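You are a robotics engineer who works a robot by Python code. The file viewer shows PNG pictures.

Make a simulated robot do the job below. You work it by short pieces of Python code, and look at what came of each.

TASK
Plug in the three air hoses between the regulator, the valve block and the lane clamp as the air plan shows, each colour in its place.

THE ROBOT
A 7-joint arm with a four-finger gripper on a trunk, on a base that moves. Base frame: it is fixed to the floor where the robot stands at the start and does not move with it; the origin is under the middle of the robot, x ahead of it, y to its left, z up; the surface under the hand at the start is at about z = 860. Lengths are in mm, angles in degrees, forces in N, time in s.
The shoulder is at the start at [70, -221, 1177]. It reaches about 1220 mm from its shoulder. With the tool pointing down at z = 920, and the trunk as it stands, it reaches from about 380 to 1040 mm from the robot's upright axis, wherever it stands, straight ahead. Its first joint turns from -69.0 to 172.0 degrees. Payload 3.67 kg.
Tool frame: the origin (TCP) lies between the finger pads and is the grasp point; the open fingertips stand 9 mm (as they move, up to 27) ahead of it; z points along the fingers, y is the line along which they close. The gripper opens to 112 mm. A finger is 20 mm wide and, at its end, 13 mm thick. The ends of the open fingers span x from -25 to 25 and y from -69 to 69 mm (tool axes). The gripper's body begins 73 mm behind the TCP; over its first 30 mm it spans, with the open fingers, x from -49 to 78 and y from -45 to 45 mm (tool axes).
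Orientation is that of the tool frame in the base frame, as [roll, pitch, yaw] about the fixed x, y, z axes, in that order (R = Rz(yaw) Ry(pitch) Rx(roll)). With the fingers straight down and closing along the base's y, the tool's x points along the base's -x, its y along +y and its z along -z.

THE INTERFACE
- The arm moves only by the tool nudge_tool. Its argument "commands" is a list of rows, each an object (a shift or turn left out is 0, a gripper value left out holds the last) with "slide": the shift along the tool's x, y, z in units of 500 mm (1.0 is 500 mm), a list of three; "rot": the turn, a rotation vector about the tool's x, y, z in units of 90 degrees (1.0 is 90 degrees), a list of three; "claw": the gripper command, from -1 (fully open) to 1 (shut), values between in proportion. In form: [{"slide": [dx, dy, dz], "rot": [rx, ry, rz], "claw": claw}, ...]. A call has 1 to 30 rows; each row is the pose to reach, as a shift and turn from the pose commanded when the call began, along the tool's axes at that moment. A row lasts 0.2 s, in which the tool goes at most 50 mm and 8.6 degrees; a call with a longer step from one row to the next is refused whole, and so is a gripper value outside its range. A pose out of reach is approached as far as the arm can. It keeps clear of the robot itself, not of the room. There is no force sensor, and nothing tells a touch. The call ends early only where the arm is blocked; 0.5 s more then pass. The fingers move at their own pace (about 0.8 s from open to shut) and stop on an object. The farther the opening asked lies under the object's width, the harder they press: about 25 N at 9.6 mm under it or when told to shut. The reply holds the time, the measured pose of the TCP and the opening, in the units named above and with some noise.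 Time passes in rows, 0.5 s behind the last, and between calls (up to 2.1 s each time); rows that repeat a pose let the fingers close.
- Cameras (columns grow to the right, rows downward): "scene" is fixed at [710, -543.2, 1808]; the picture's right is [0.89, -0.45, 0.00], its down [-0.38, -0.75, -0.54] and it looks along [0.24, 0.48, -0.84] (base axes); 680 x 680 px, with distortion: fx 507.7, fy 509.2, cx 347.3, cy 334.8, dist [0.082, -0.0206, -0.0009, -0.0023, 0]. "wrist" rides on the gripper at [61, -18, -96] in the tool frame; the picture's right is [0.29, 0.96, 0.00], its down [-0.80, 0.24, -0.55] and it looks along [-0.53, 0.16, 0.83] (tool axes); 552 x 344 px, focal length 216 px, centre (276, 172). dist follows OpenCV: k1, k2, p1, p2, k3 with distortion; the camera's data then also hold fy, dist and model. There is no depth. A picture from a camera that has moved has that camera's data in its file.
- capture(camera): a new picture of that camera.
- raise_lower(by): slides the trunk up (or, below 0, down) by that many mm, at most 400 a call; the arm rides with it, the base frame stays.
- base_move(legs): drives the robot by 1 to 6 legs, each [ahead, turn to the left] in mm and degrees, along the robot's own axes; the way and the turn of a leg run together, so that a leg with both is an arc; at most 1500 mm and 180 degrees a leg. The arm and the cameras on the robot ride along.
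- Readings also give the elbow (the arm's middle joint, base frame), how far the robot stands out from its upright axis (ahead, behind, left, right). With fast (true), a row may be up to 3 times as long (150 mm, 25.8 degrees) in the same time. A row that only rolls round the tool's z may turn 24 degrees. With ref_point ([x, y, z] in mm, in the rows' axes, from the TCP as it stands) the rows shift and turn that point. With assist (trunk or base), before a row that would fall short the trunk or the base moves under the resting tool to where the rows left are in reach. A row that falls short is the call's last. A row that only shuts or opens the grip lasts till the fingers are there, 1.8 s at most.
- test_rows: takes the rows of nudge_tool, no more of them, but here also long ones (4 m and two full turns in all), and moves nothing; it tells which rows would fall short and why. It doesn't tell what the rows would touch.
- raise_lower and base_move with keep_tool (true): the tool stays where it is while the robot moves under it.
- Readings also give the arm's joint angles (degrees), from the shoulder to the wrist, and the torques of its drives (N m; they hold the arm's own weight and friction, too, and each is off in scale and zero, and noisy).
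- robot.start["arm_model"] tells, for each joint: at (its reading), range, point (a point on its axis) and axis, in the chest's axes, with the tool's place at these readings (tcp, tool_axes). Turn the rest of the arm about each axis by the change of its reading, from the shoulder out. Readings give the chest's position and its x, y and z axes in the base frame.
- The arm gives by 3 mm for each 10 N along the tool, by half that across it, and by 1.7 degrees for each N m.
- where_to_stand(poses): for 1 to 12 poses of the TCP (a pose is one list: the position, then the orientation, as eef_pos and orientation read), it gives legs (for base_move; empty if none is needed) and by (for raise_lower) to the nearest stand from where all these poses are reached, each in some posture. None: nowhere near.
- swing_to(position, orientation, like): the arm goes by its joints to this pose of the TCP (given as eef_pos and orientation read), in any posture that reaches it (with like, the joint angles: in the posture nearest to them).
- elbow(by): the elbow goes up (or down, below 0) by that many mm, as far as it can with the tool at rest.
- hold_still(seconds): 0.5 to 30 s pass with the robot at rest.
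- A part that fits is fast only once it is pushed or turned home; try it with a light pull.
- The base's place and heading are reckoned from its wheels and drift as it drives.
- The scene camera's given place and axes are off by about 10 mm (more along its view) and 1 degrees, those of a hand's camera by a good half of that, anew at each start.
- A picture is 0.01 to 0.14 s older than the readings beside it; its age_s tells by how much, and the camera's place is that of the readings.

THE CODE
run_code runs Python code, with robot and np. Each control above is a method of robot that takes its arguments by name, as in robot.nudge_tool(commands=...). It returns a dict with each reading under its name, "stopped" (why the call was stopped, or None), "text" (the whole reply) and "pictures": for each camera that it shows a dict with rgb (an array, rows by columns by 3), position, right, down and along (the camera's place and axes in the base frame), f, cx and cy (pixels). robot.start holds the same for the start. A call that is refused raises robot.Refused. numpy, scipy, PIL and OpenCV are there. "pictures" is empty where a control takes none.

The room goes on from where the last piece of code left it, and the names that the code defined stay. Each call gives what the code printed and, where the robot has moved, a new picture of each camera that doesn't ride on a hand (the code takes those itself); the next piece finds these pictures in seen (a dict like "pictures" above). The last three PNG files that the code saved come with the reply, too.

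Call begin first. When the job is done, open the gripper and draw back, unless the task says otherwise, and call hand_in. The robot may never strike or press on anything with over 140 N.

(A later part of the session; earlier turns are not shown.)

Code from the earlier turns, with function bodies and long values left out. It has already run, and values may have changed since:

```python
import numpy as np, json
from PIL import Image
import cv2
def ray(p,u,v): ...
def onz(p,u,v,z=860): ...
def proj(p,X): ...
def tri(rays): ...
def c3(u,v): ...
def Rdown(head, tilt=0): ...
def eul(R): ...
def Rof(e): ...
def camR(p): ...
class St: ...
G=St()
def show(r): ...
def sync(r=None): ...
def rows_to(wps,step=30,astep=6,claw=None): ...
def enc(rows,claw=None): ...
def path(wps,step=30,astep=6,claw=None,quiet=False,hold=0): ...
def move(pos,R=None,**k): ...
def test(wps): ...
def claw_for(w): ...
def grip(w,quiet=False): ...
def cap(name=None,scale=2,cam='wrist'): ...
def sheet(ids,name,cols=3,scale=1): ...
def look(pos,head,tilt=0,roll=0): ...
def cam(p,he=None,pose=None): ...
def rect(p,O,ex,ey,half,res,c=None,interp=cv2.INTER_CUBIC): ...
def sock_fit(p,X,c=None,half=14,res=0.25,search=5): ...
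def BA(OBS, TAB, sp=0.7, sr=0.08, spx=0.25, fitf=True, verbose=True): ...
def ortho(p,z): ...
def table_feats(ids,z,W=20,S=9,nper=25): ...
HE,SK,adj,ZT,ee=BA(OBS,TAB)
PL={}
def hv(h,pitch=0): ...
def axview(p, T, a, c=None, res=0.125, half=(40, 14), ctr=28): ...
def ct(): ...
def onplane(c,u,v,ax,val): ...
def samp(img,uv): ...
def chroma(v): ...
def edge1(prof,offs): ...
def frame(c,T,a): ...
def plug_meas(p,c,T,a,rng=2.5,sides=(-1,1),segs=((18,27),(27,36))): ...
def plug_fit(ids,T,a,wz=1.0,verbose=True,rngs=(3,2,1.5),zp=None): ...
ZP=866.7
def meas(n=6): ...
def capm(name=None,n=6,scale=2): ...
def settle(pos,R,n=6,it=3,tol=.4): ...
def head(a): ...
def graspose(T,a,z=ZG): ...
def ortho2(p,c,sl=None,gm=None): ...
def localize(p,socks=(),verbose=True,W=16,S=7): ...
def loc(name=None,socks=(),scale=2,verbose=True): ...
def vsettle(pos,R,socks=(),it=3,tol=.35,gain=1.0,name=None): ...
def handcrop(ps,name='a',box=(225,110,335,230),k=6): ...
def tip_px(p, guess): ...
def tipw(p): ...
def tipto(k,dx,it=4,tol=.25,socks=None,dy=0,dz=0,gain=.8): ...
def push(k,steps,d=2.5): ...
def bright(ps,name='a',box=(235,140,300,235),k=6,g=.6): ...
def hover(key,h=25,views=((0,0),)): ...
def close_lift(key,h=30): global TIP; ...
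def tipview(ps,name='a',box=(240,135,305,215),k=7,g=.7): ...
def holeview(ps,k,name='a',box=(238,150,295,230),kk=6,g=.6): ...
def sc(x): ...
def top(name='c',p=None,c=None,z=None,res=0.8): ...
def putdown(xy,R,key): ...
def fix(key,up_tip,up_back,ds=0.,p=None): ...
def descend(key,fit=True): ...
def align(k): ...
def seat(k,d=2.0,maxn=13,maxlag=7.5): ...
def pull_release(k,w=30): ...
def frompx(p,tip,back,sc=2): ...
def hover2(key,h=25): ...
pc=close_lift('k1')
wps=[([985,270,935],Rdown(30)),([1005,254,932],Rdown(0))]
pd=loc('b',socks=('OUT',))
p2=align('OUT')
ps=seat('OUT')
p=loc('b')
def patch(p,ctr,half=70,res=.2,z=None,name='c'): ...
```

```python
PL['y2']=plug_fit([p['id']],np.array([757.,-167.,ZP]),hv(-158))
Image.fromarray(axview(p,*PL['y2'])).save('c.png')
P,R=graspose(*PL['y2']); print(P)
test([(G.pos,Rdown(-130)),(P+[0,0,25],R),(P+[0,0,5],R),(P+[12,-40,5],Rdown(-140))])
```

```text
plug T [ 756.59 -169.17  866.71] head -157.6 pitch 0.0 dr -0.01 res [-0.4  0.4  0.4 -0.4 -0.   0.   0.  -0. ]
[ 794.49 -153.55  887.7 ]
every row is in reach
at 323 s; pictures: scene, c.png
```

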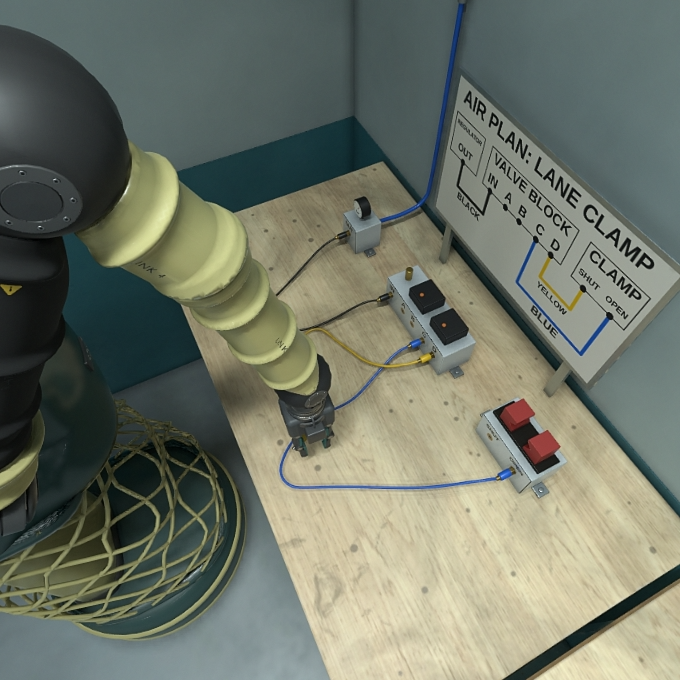

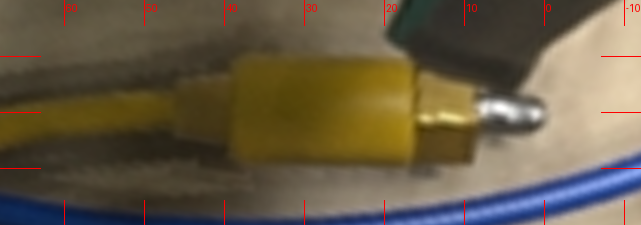

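```python
path([(G.pos+[0,15,0],Rdown(-130)),(P+[0,0,28],R)],hold=2); p=loc()
off=p['cmd'][0]-p['adj'][0]
move(np.array([P[0],P[1],896])+off,step=10,hold=2,quiet=True); p=loc()
move(G.pos+[0,0,893.2-p['adj'][0][2]],hold=2,quiet=True); pa=loc('a')
off=pa['cmd'][0]-pa['adj'][0]
move(np.array([812,-185,893.2])+off,Rdown(-135),step=4,astep=3,hold=3)
p=loc('b'); patch(p,(800,-170),half=70)
```

```text
t 325.5 pos [796.6, -155.4, 917.3] ori [-179.7, 0.2, 22.4] w 31.8 q [148.6, -3.3, -2.9, 137.8, 21.8, -12.2, 135.4] stop None
   err [ 2.11 -1.85  1.6 ] 0.36
  loc 198 n 96 0 tcp [ 797.65 -154.45  917.26] -cmd [ 3.16 -0.9   1.56] -read [ 0.69 -1.19  0.74] rot-cmd [ 0.08  0.39 -0.01] med 0.21
  loc 199 n 68 0 tcp [ 793.3  -153.7   896.96] -cmd [ 1.96 -1.05  2.51] -read [-0.05  0.41  0.32] rot-cmd [0.11 0.47 0.16] med 0.27
  loc 200 n 60 0 tcp [ 792.9  -154.2   891.89] -cmd [ 1.56 -1.55  1.2 ] -read [-1.49 -0.09 -0.23] rot-cmd [0.17 0.33 0.14] med 0.32
t 330.4 pos [812.1, -184.1, 893.2] ori [-179.8, 0.2, 45.0] w 31.8 q [144.9, 1.3, -4.8, 135.4, 8.8, -10.0, 121.7] stop None
   err [ 1.66 -0.65  1.2 ] 0.28
  loc 201 n 80 0 tcp [ 812.47 -184.4   893.37] -cmd [ 2.03 -0.94  1.37] -read [-0.41  0.37  0.38] rot-cmd [-0.08  0.36 -0.03] med 0.17
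at 331 s; pictures: scene, a.png, b.png, c.png
```

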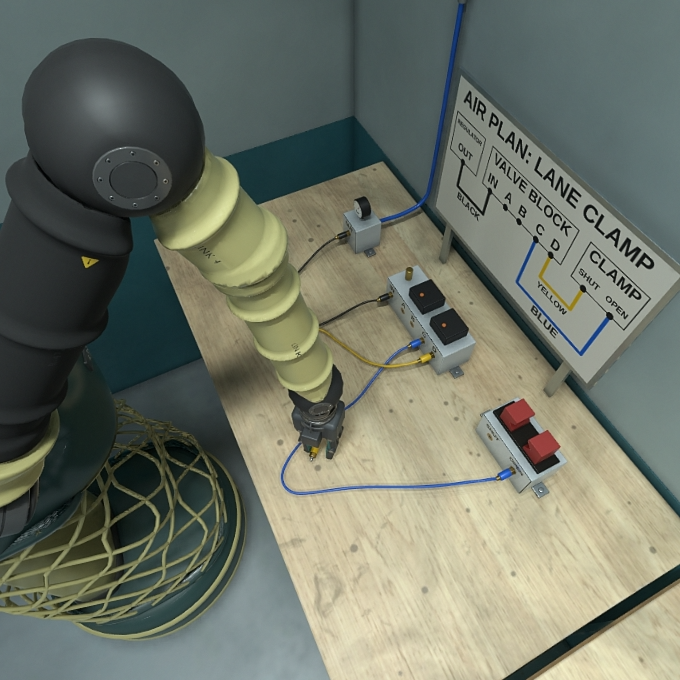

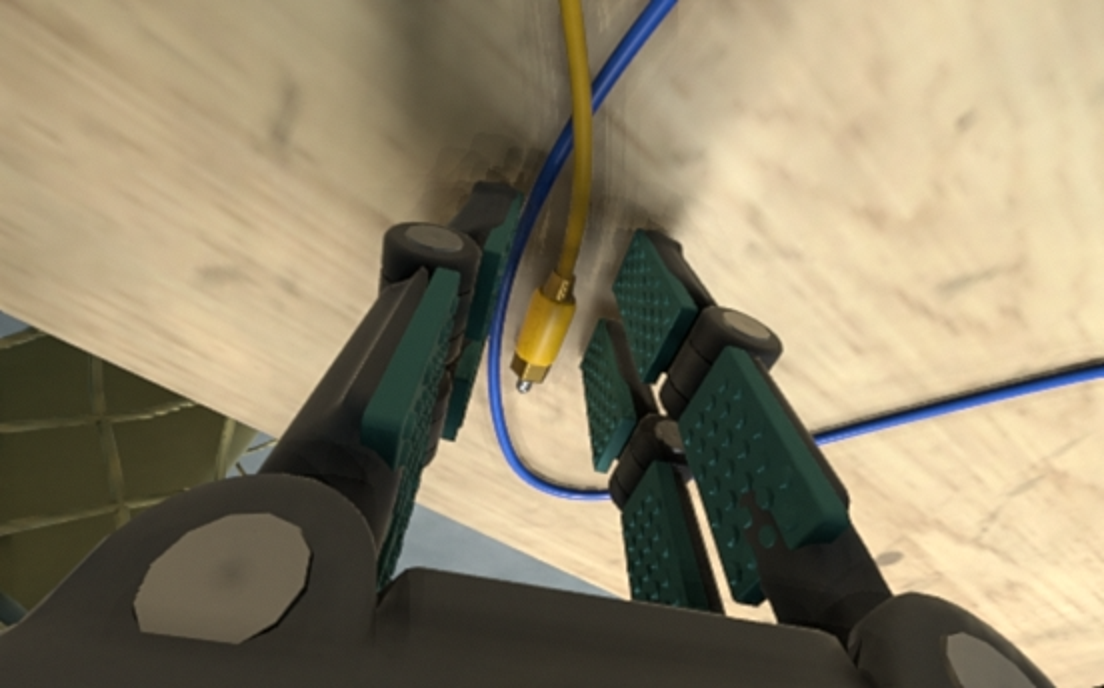

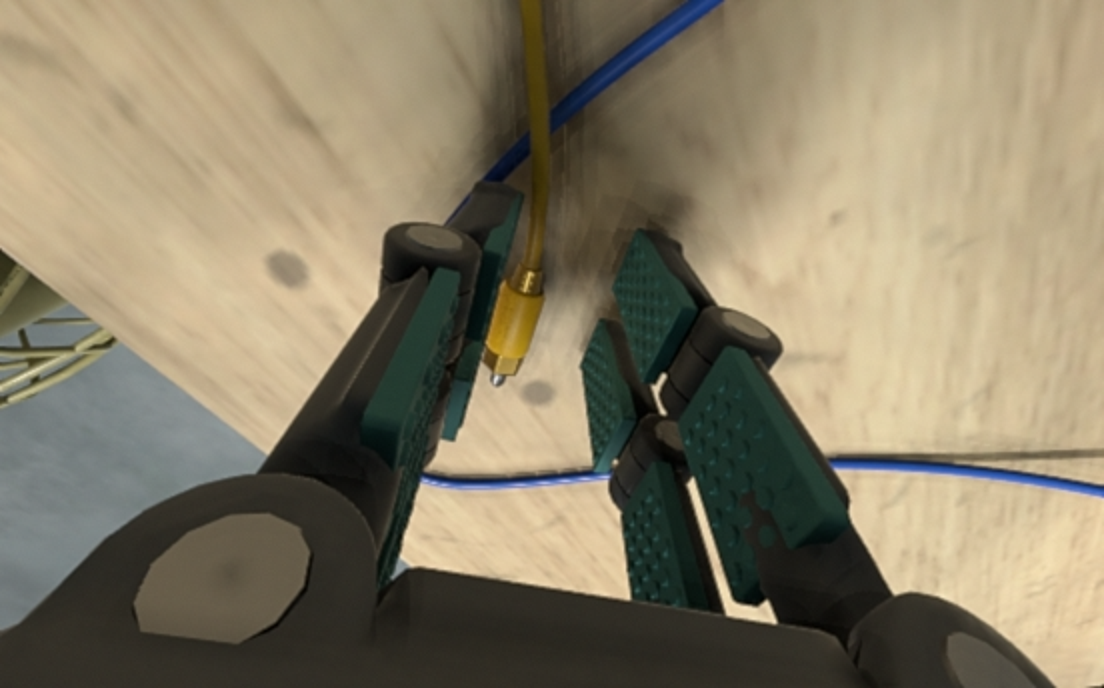

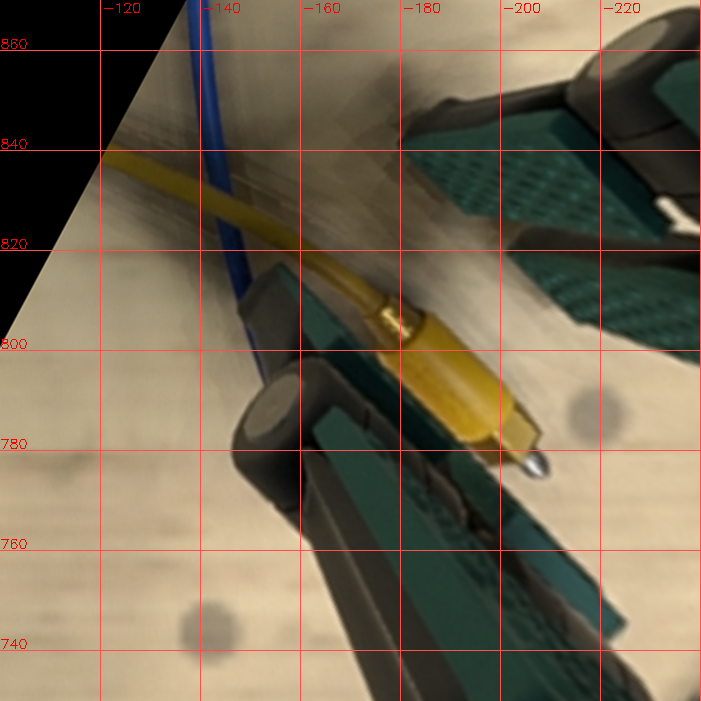

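```python
off=p['cmd'][0]-p['adj'][0]
move(np.array([838,-205,893.8])+off,Rdown(-112),step=4,astep=3,hold=3)
move(G.pos+G.R@[0,-6,0],step=3,hold=3,quiet=True)
p=loc('b'); patch(p,(820,-190),half=80)
```

```text
t 333.3 pos [837.4, -204.0, 891.4] ori [-180.0, 0.2, 68.0] w 31.8 q [144.2, 5.1, -5.3, 132.0, -5.8, -12.2, 110.5] stop None
   err [ 1.43  0.06 -1.03] 0.2
  loc 202 n 85 0 tcp [ 832.59 -203.1   893.52] -cmd [ 2.18 -1.29  1.1 ] -read [ 0.71  0.49 -0.25] rot-cmd [-0.15  0.05 -0.03] med 0.2
at 335 s; pictures: scene, b.png, c.png
```

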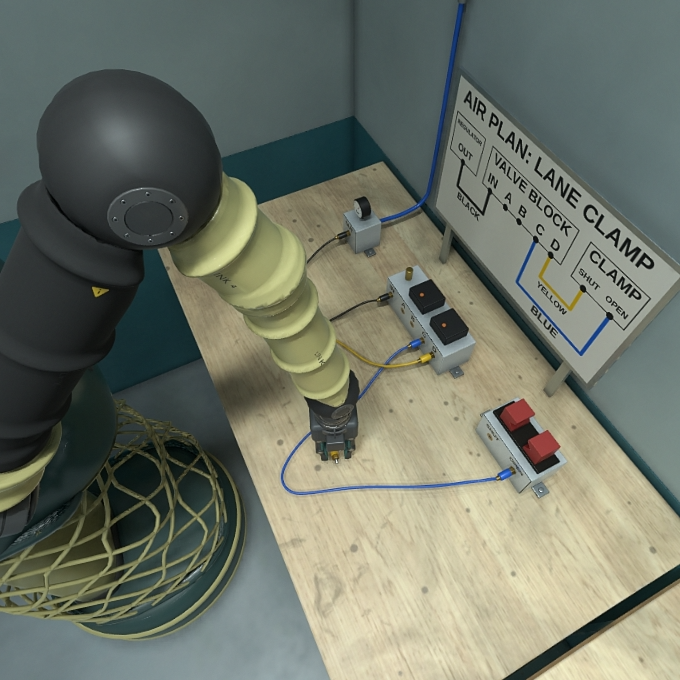

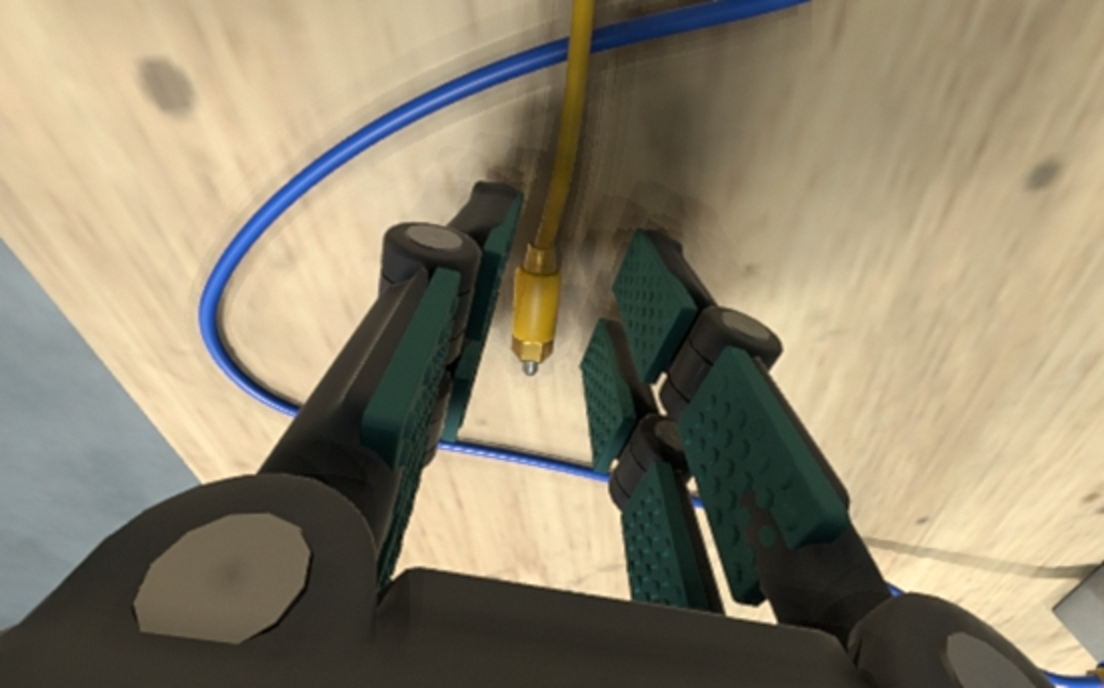

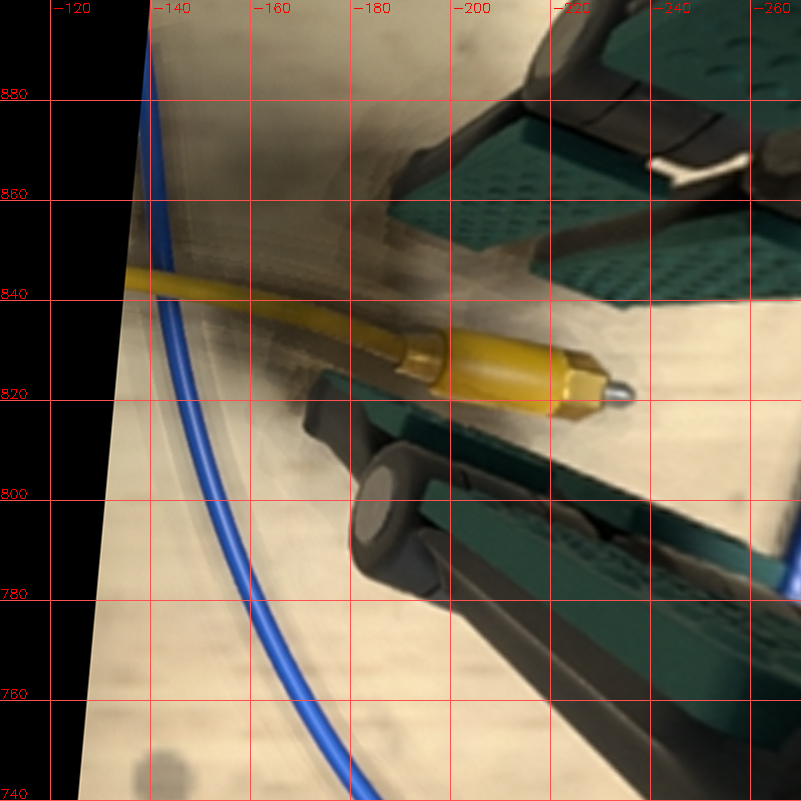

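```python
PL['y2']=frompx(p,(529,371),(541,246))
PL['y2']=plug_fit([p['id']],*PL['y2'])
Image.fromarray(axview(p,*PL['y2'])).save('c.png')
p=descend('y2')
Image.fromarray(axview(p,*PL['y2'])).save('a.png'); cap('b');
```

```text
[ 821.08 -232.78  866.7 ] -101.15514394219421 45.401338104417356
plug T [ 822.26 -232.46  866.7 ] head -99.0 pitch -0.0 dr 0.15 res [ 0.2 -0.4 -0.2  0.4  0.   0.  -0.   0.5]
  loc 203 n 62 0 tcp [ 829.5  -191.94  891.53] -cmd [ 2.6  -1.2   1.12] -read [-0.04 -0.17 -0.47] rot-cmd [-0.19  0.05  0.27] med 0.17
  loc 204 n 57 0 tcp [ 829.17 -191.98  887.76] -cmd [ 2.68 -1.14  0.88] -read [ 0.29 -1.08 -0.88] rot-cmd [-0.15 -0.08  0.11] med 0.19
plug T [ 821.27 -231.87  866.7 ] head -101.7 pitch 0.0 dr 0.00 res [-0.  0.  0. -0. -0.  0.  0.  0.]
in tool [-40.59  -1.66  21.15] [-1.   -0.05  0.  ]
at 337 s; pictures: scene, c.png, a.png, b.png
```

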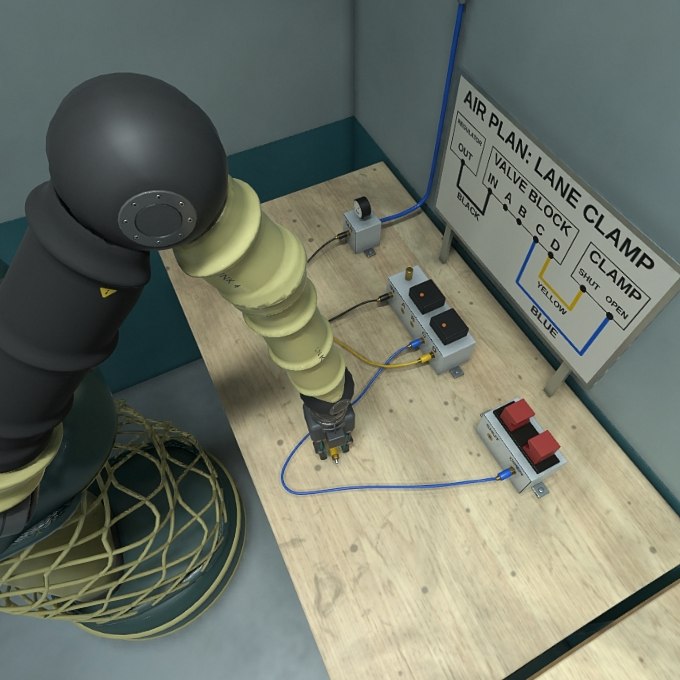

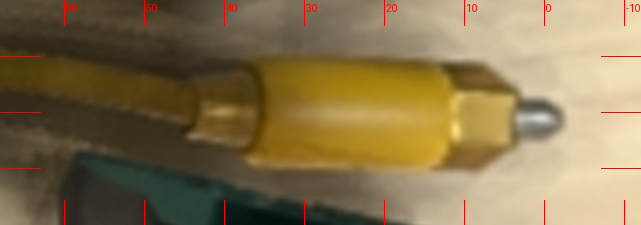

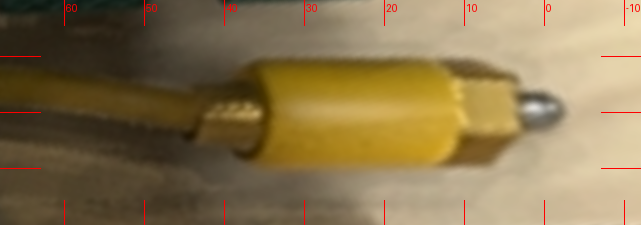

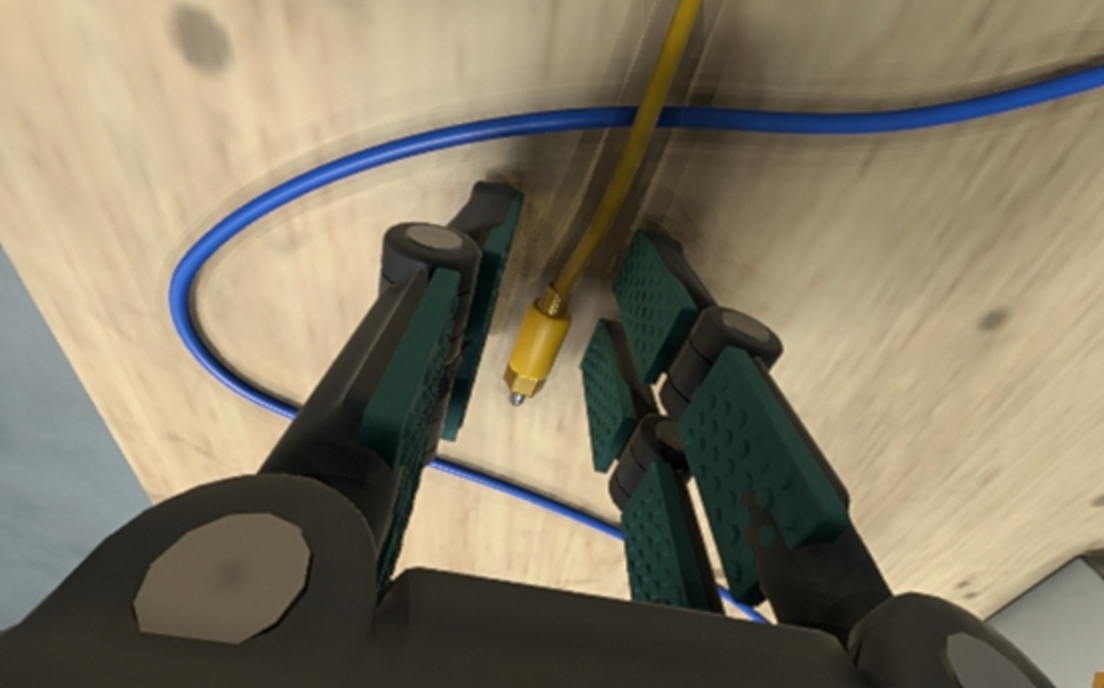

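```python
pc=close_lift('y2')
wps=[([815,-300,945],Rdown(-100)),([810,-460,945],Rdown(-100)),([850,-420,990],Rdown(-50)),([930,-340,970],Rdown(0)),([1000,-331,935],Rdown(0))]
test(wps)
path(wps,step=16,astep=5,hold=2)
pd=loc('b',socks=('SHUT',)); tipview([pc,pd],'c')
```

```text
t 337.3 pos [828.5, -191.9, 886.9] ori [-179.9, 0.3, 81.1] w 13.9 q [144.0, 5.0, -3.7, 133.2, -10.8, -10.8, 103.5] stop None
  loc 206 n 67 0 tcp [ 829.43 -192.5   887.47] -cmd [ 2.95 -1.66  0.59] -read [ 0.26 -1.3  -1.07] rot-cmd [-0.14 -0.07  0.14] med 0.17
TIP [-40.12  -0.4   21.05] [-40.12  -2.02  20.85]
every row is in reach
t 348.1 pos [1000.2, -331.5, 936.3] ori [-179.9, -0.2, 179.8] w 13.9 q [140.9, 35.2, 7.8, 106.5, -49.7, -44.1, 23.0] stop None
   err [ 0.2 -0.5  1.3] 0.3
  loc 208 n 200 1 tcp [1001.51 -330.99  935.67] -cmd [1.51 0.01 0.67] -read [0.   0.75 0.69] rot-cmd [-0.05  0.29 -0.13] med 0.18
at 348 s; pictures: scene, a.png, b.png, c.png
```

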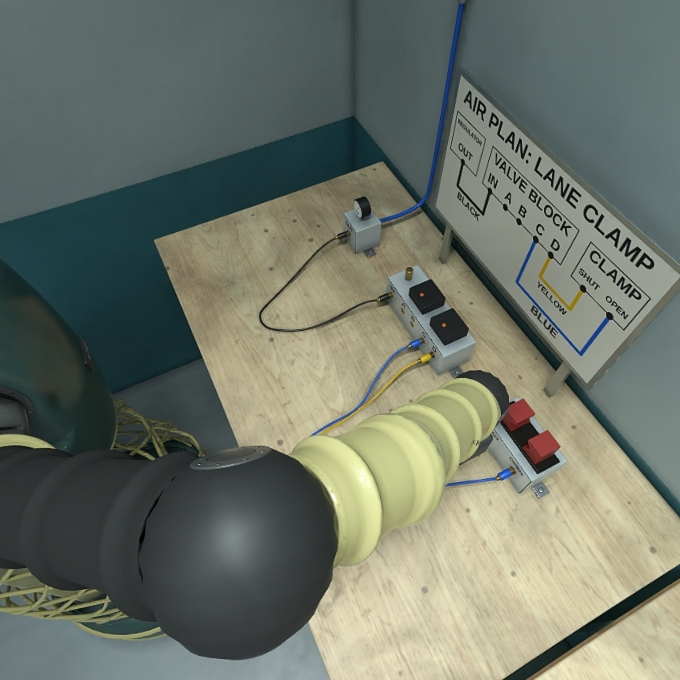

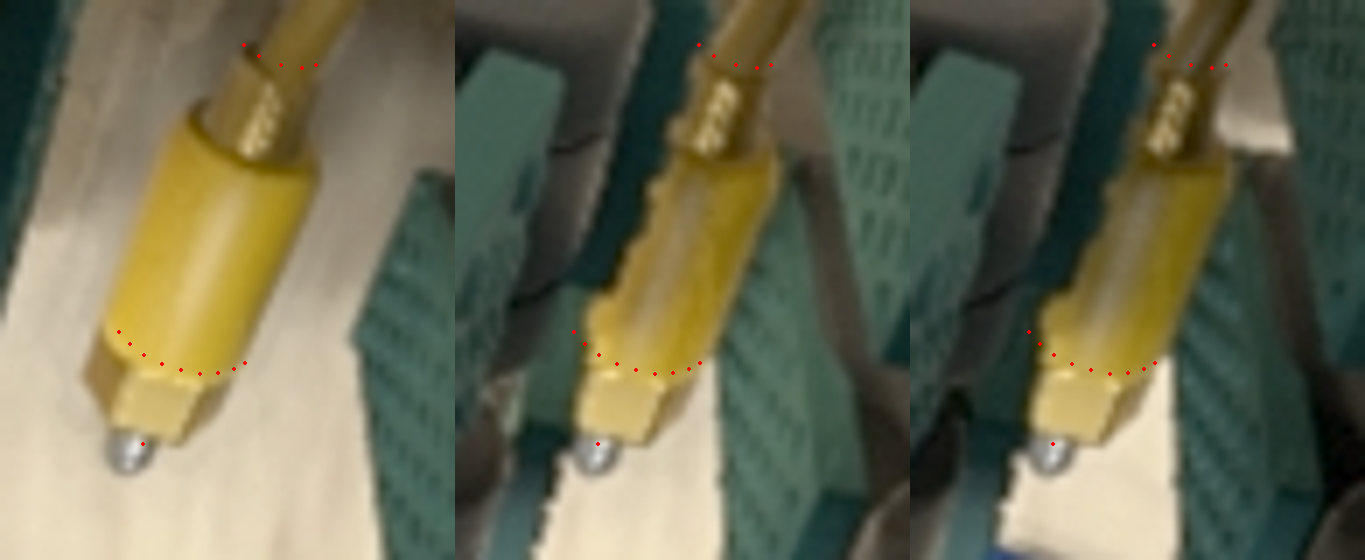

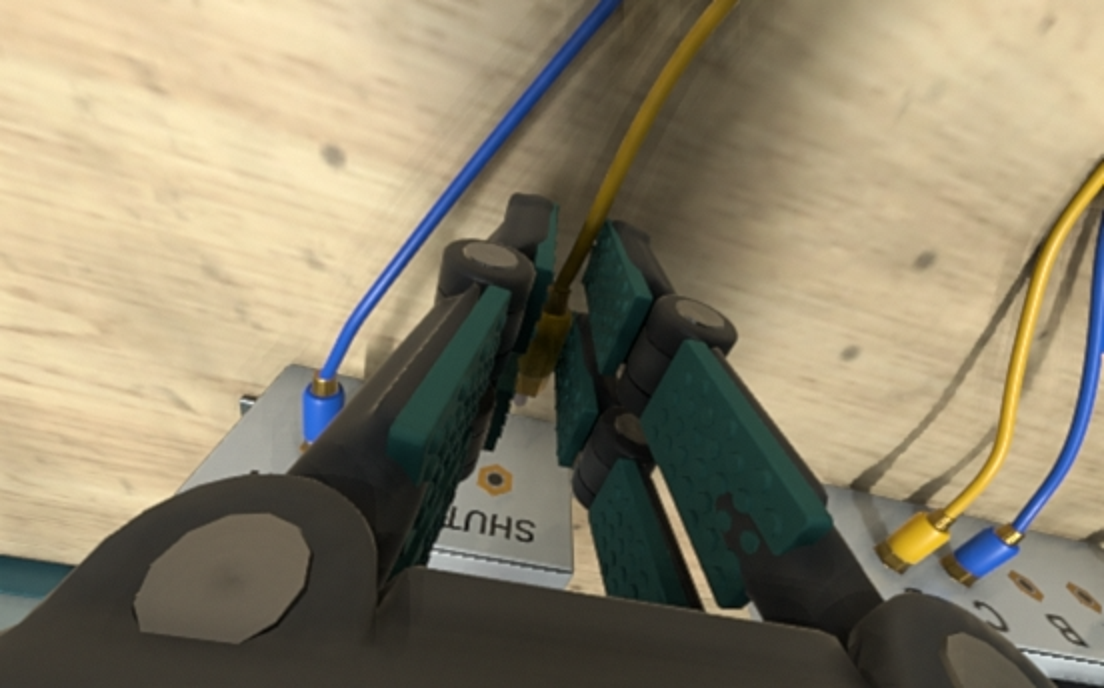

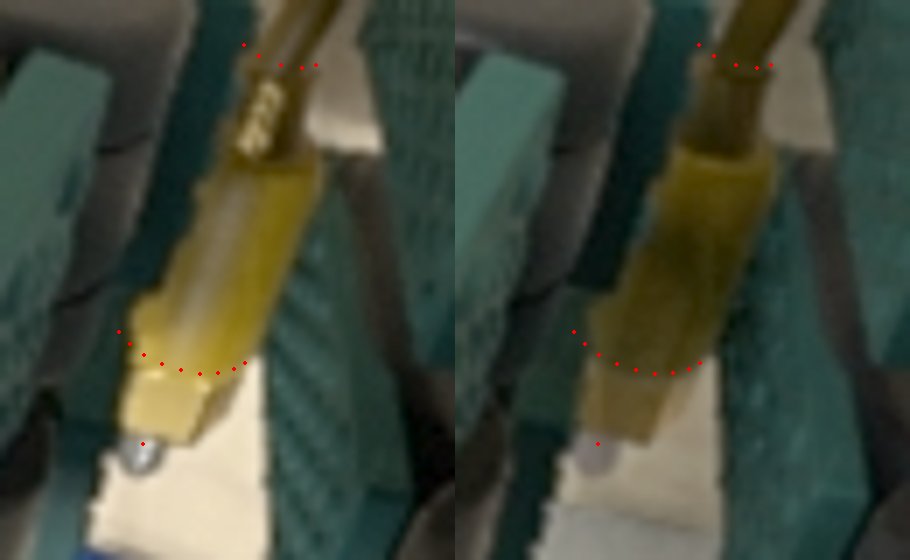

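```python
TIP=np.array([-41.4,-.25,21.5])
p2=align('SHUT')
ps=seat('SHUT')
holeview([p2,ps[1],ps[3],ps[-1]],'SHUT')
```

```text
loc 209 n 149 0 tcp [1039.18 -329.16  924.87] -cmd [ 1.78 -0.58 -0.78] -read [ 0.2  -0.9  -0.61] rot-cmd [-0.02  0.29 -0.12] med 0.22
   tip err [-0.27  0.57  1.45]
  loc 210 n 147 0 tcp [1039.39 -328.71  926.36] -cmd [ 2.21 -0.59 -0.45] -read [0.76 0.94 1.26] rot-cmd [-0.02  0.27 -0.12] med 0.22
   tip err [-0.49  0.13 -0.05]
  loc 211 n 137 0 tcp [1050.67 -330.02  926.93] -cmd [ 2.48 -2.03  0.18] -read [ 0.81 -0.65 -0.21] rot-cmd [ 0.03  0.28 -0.13] med 0.28
   tip err [-0.27  1.42 -0.62]
  loc 212 n 133 0 tcp [1050.43 -328.59  926.  ] -cmd [ 2.4  -1.46 -0.38] -read [1.39 0.85 0.04] rot-cmd [-0.01  0.31 -0.12] med 0.23
   tip err [-0.02  0.    0.33]
free offset 2.3644294670842405
  tip-socket [-1.92 -0.08  0.02] tcp-cmd [ 1.96 -1.53 -0.03] rot [-0.    0.3  -0.13] tq [41.59, -15.24, 10.75, -11.06, -0.08, 0.09, 0.14] 13.9
  tip-socket [-0.64 -0.24  0.08] tcp-cmd [ 1.26 -1.66  0.05] rot [ 0.03  0.33 -0.19] tq [41.77, -15.34, 9.94, -9.64, -0.16, 0.53, 0.15] 13.9
  tip-socket [ 0.58 -0.29  0.12] tcp-cmd [ 0.47 -1.71  0.09] rot [-0.03  0.33 -0.16] tq [41.45, -13.99, 10.3, -11.34, -0.46, 0.74, 0.26] 13.9
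  tip-socket [ 2.07 -0.22  0.08] tcp-cmd [ 0.06 -1.71  0.24] rot [ 0.06  0.6  -0.11] tq [42.69, -14.66, 12.39, -13.49, -0.68, 1.51, 0.19] 13.9
  tip-socket [ 2.99 -0.2   0.05] tcp-cmd [-1.   -1.65  0.23] rot [ 0.02  0.64 -0.14] tq [42.79, -15.33, 12.46, -13.44, -0.5, 2.48, 0.09] 13.9
  tip-socket [ 3.87 -0.29  0.04] tcp-cmd [-2.08 -1.75  0.31] rot [ 0.04  0.75 -0.13] tq [45.63, -14.85, 12.83, -15.82, -1.02, 2.91, 0.24] 13.9
  tip-socket [ 6.25 -0.35  0.  ] tcp-cmd [-1.69 -1.74  0.28] rot [-0.01  0.77 -0.21] tq [44.59, -15.78, 13.93, -15.62, -0.71, 2.28, 0.09] 13.9
  tip-socket [ 8.19 -0.36  0.04] tcp-cmd [-1.79 -1.65  0.25] rot [-0.07  0.68 -0.32] tq [44.18, -15.78, 14.54, -14.67, -0.45, 3.12, 0.1] 13.9
  tip-socket [ 8.45 -0.35 -0.01] tcp-cmd [-3.44 -1.71  0.38] rot [-0.06  0.91 -0.23] tq [45.27, -16.65, 15.29, -17.6, -0.79, 3.8, 0.17] 13.9
at 357 s; pictures: scene, a.png
```

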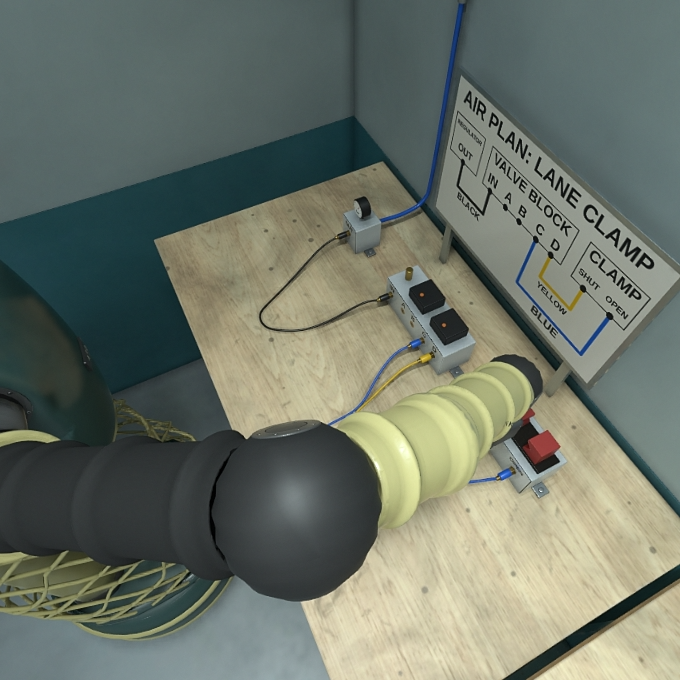

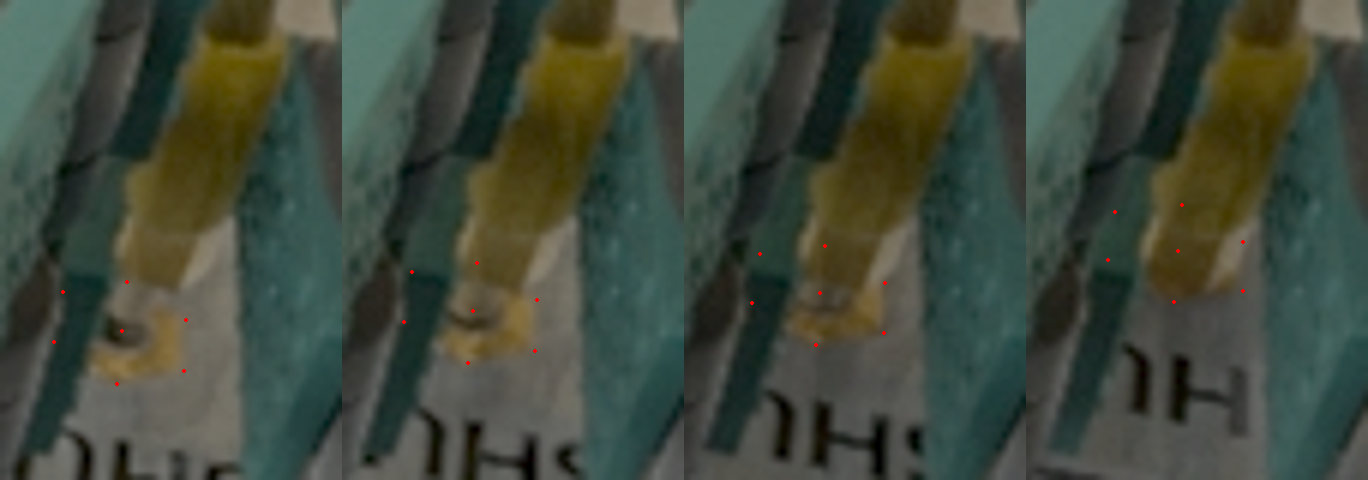

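```python
push('SHUT',1,1.5)
pull_release('SHUT',32)
move([1030,-330,1030],quiet=True); grip(112.1)
views={}
for y,ks in [(-365,('OPEN','SHUT')),(-110,('D','C')),(46,('IN',)),(256,('OUT',))]:
    move([1075,y+8,1030],Rdown(0,-10),quiet=True,hold=2); p=loc()
    for k in ks: views[k]=p
T_=[]
for k in ('OUT','IN','C','D','SHUT','OPEN'):
    im=axview(views[k],SK[k]+[8.4,0,0],np.array([1.,0,0]),res=.15).copy(); cv2.putText(im,k,(200,20),0,.6,(255,255,255),2); T_.append(im)
Image.fromarray(np.vstack([np.hstack(T_[i:i+2]) for i in (0,2,4)])).save('c.png')
```

```text
tip-socket [ 8.49 -0.4  -0.03] tcp-cmd [-4.85 -1.76  0.43] rot [-0.05  1.02 -0.22] tq [46.74, -16.36, 15.53, -19.8, -1.07, 5.18, 0.17] 13.9
  tip-socket [ 8.47 -0.39  0.02] tcp-cmd [ 2.09 -1.69 -0.  ] rot [-0.09  0.35 -0.29] tq [43.6, -14.19, 9.92, -9.63, 0.15, -0.28, 0.31] 13.9
  tip-socket [ 8.44 -0.31  0.08] tcp-cmd [ 4.46 -1.81 -0.13] rot [ 0.05  0.09 -0.09] tq [40.87, -12.64, 8.65, -7.79, 0.55, -1.85, 0.21] 13.9
moved under pull -0.054268410242684695
t 359.9 pos [1061.8, -327.6, 925.6] ori [-179.9, -0.3, 179.8] w 31.6 q [134.4, 33.5, 12.3, 97.3, -46.7, -47.1, 20.0] stop None
  loc 225 n 107 0 tcp [1062.4  -327.77  926.8 ] -cmd [ 2.09 -0.63  0.42] -read [ 0.2   0.38 -0.18] rot-cmd [ 0.06  0.29 -0.19] med 0.27
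  loc 226 n 165 0 tcp [1038.33 -327.6   986.26] -cmd [ 1.02 -0.46 -0.13] -read [ 1.82 -0.27  0.75] rot-cmd [ 0.    0.3  -0.22] med 0.17
t 364.8 pos [1030.5, -330.8, 1028.9] ori [180.0, -0.3, 179.9] w 112.4 q [145.7, 35.1, 11.1, 101.5, -45.1, -54.4, 19.5] stop None
  loc 227 n 214 0 tcp [1076.66 -357.44 1030.14] -cmd [ 1.66 -0.44  0.14] -read [0.13 1.01 0.24] rot-cmd [ 0.35  0.15 -0.3 ] med 0.16
  loc 228 n 316 0 tcp [1075.79 -100.19 1029.53] -cmd [ 0.79  1.81 -0.47] -read [0.74 0.58 0.72] rot-cmd [ 0.14  0.13 -0.28] med 0.14
  loc 229 n 231 0 tcp [1077.7    52.92 1030.23] -cmd [ 2.7  -1.08  0.23] -read [-0.31  0.4   0.77] rot-cmd [ 0.23  0.15 -0.26] med 0.16
  loc 230 n 114 0 tcp [1077.02  262.94 1031.17] -cmd [ 2.02 -1.06  1.17] -read [ 0.64 -0.54  0.42] rot-cmd [ 0.13  0.28 -0.25] med 0.16
at 373 s; pictures: scene, b.png, a.png, c.png
```

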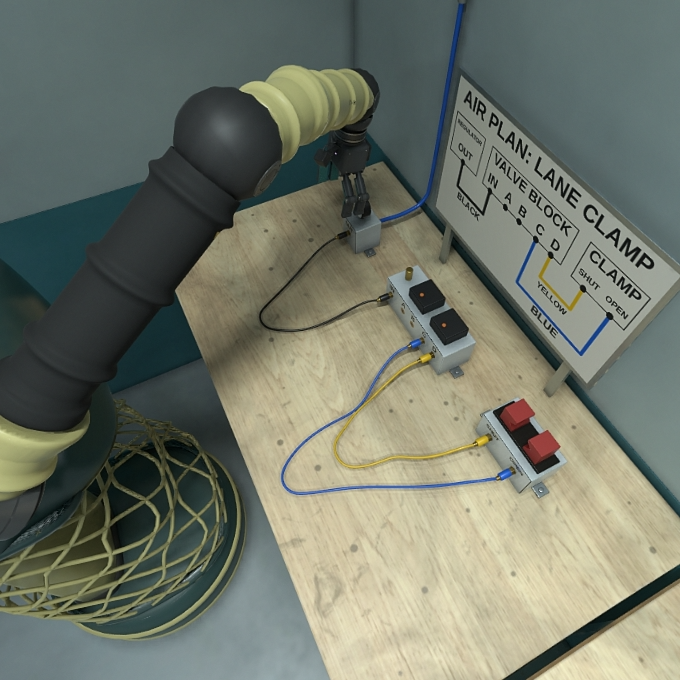

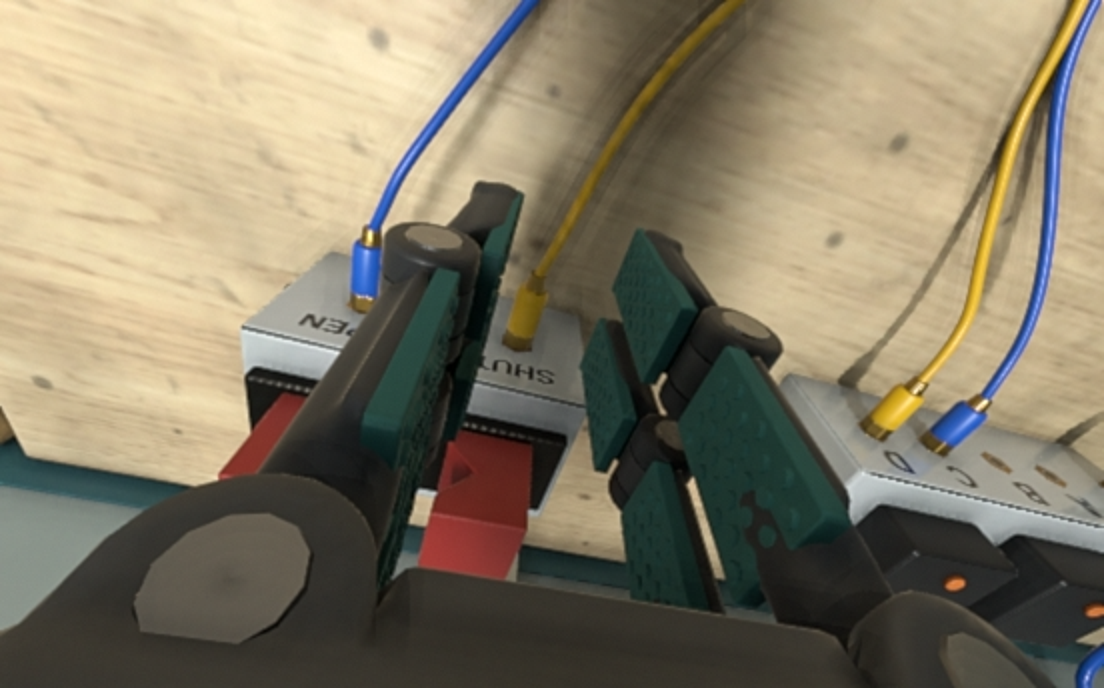

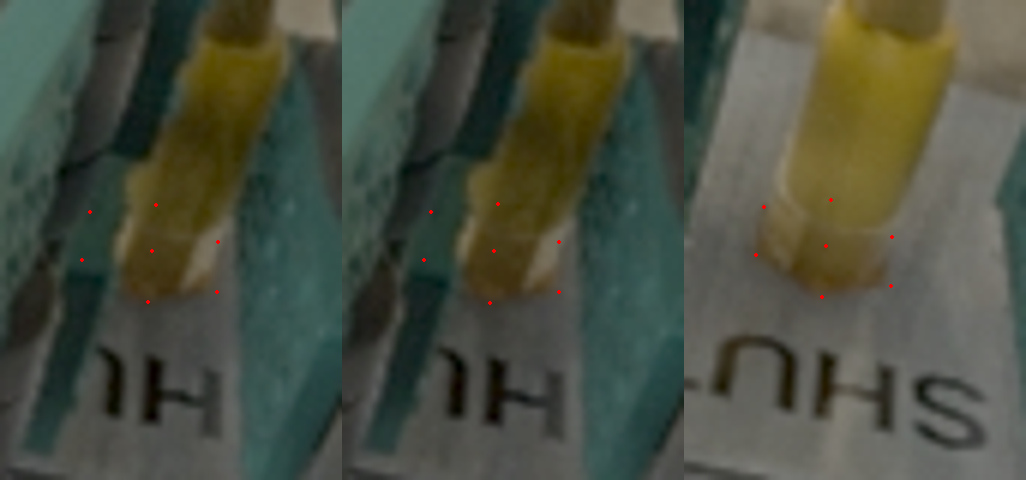

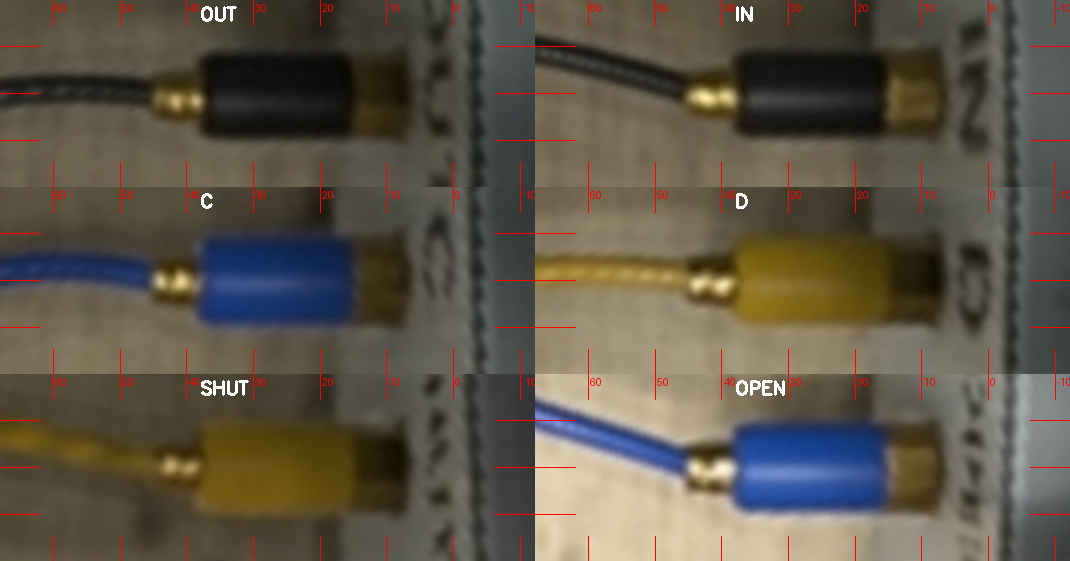

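```python
path([([1000,240,1100],Rdown(0)),([800,200,1180],Rdown(0))],hold=2)
G.last=robot.hold_still(seconds=5)
s=cap(cam='scene'); Image.fromarray(s['rgb']).crop((230,170,650,530)).resize((1260,1080),Image.BICUBIC).save('a.png')
```

```text
t 376.5 pos [802.8, 197.1, 1180.4] ori [179.9, -0.2, -180.0] w 112.4 q [160.4, 1.7, 46.8, 115.5, -18.9, -53.5, 56.4] stop None
   err [ 2.8 -2.9  0.4] 0.22
at 381 s; pictures: scene, a.png
```

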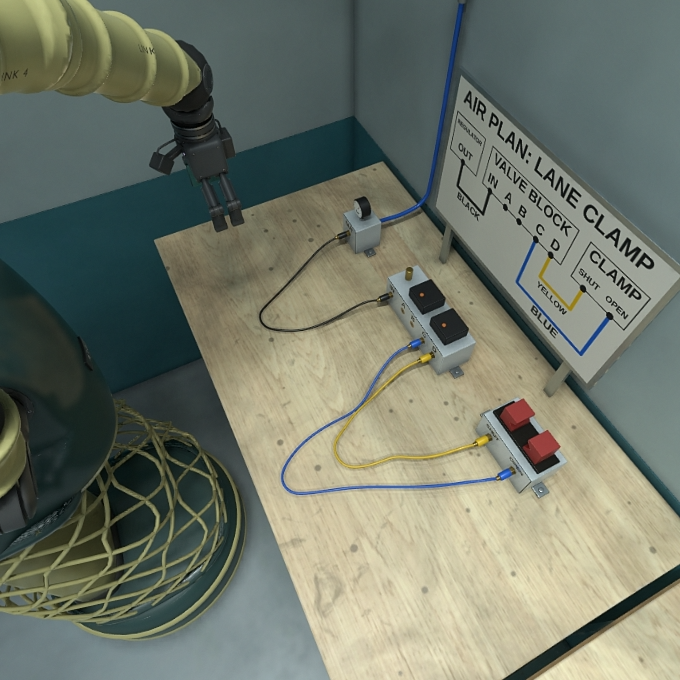

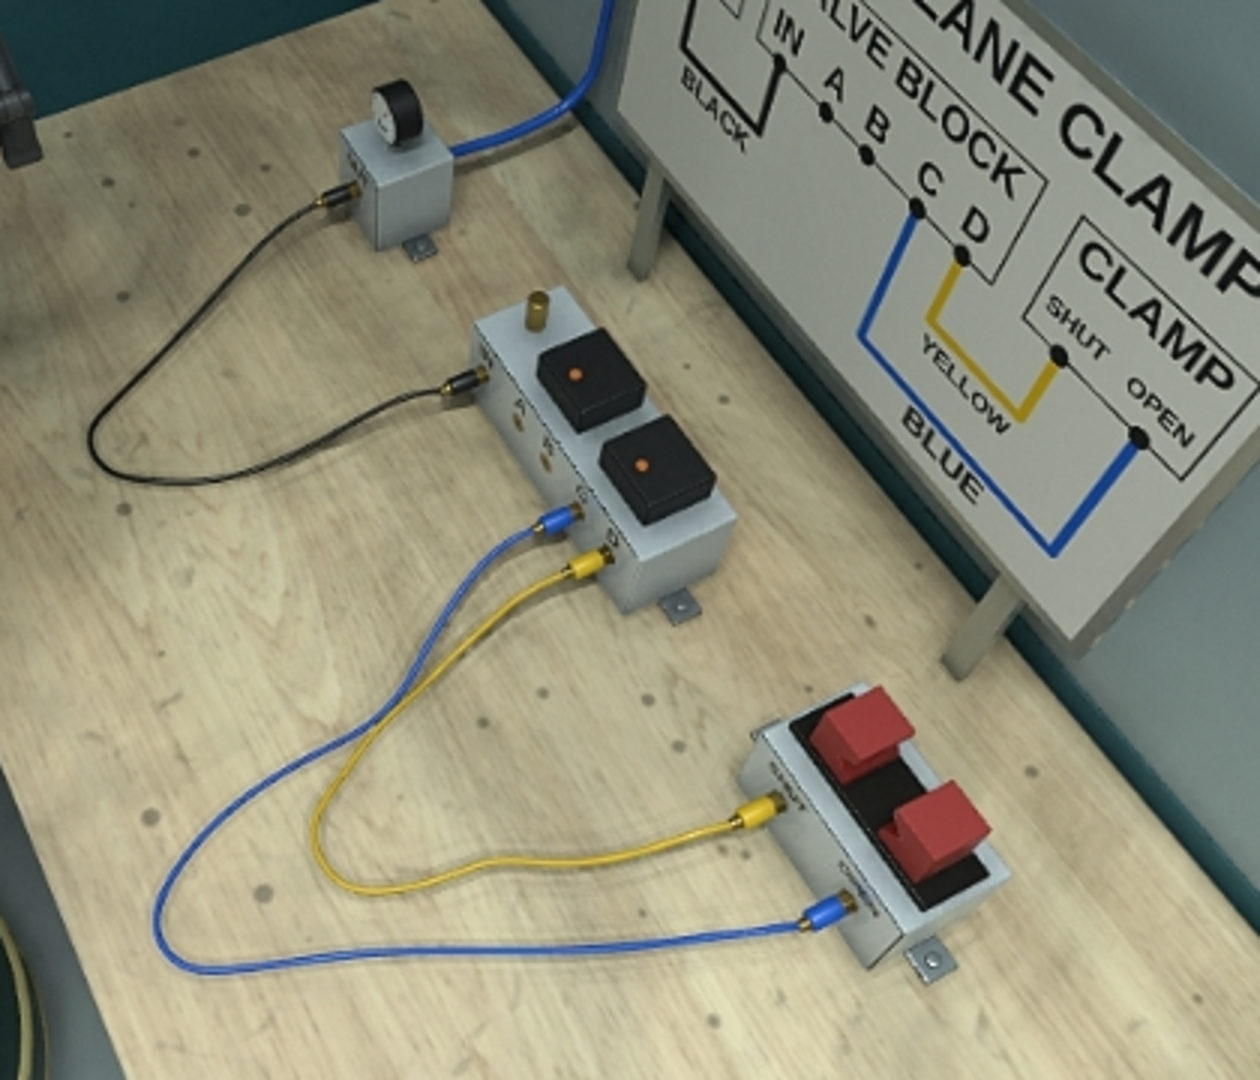

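Request:
hand_in()

```text
Handed in.
```

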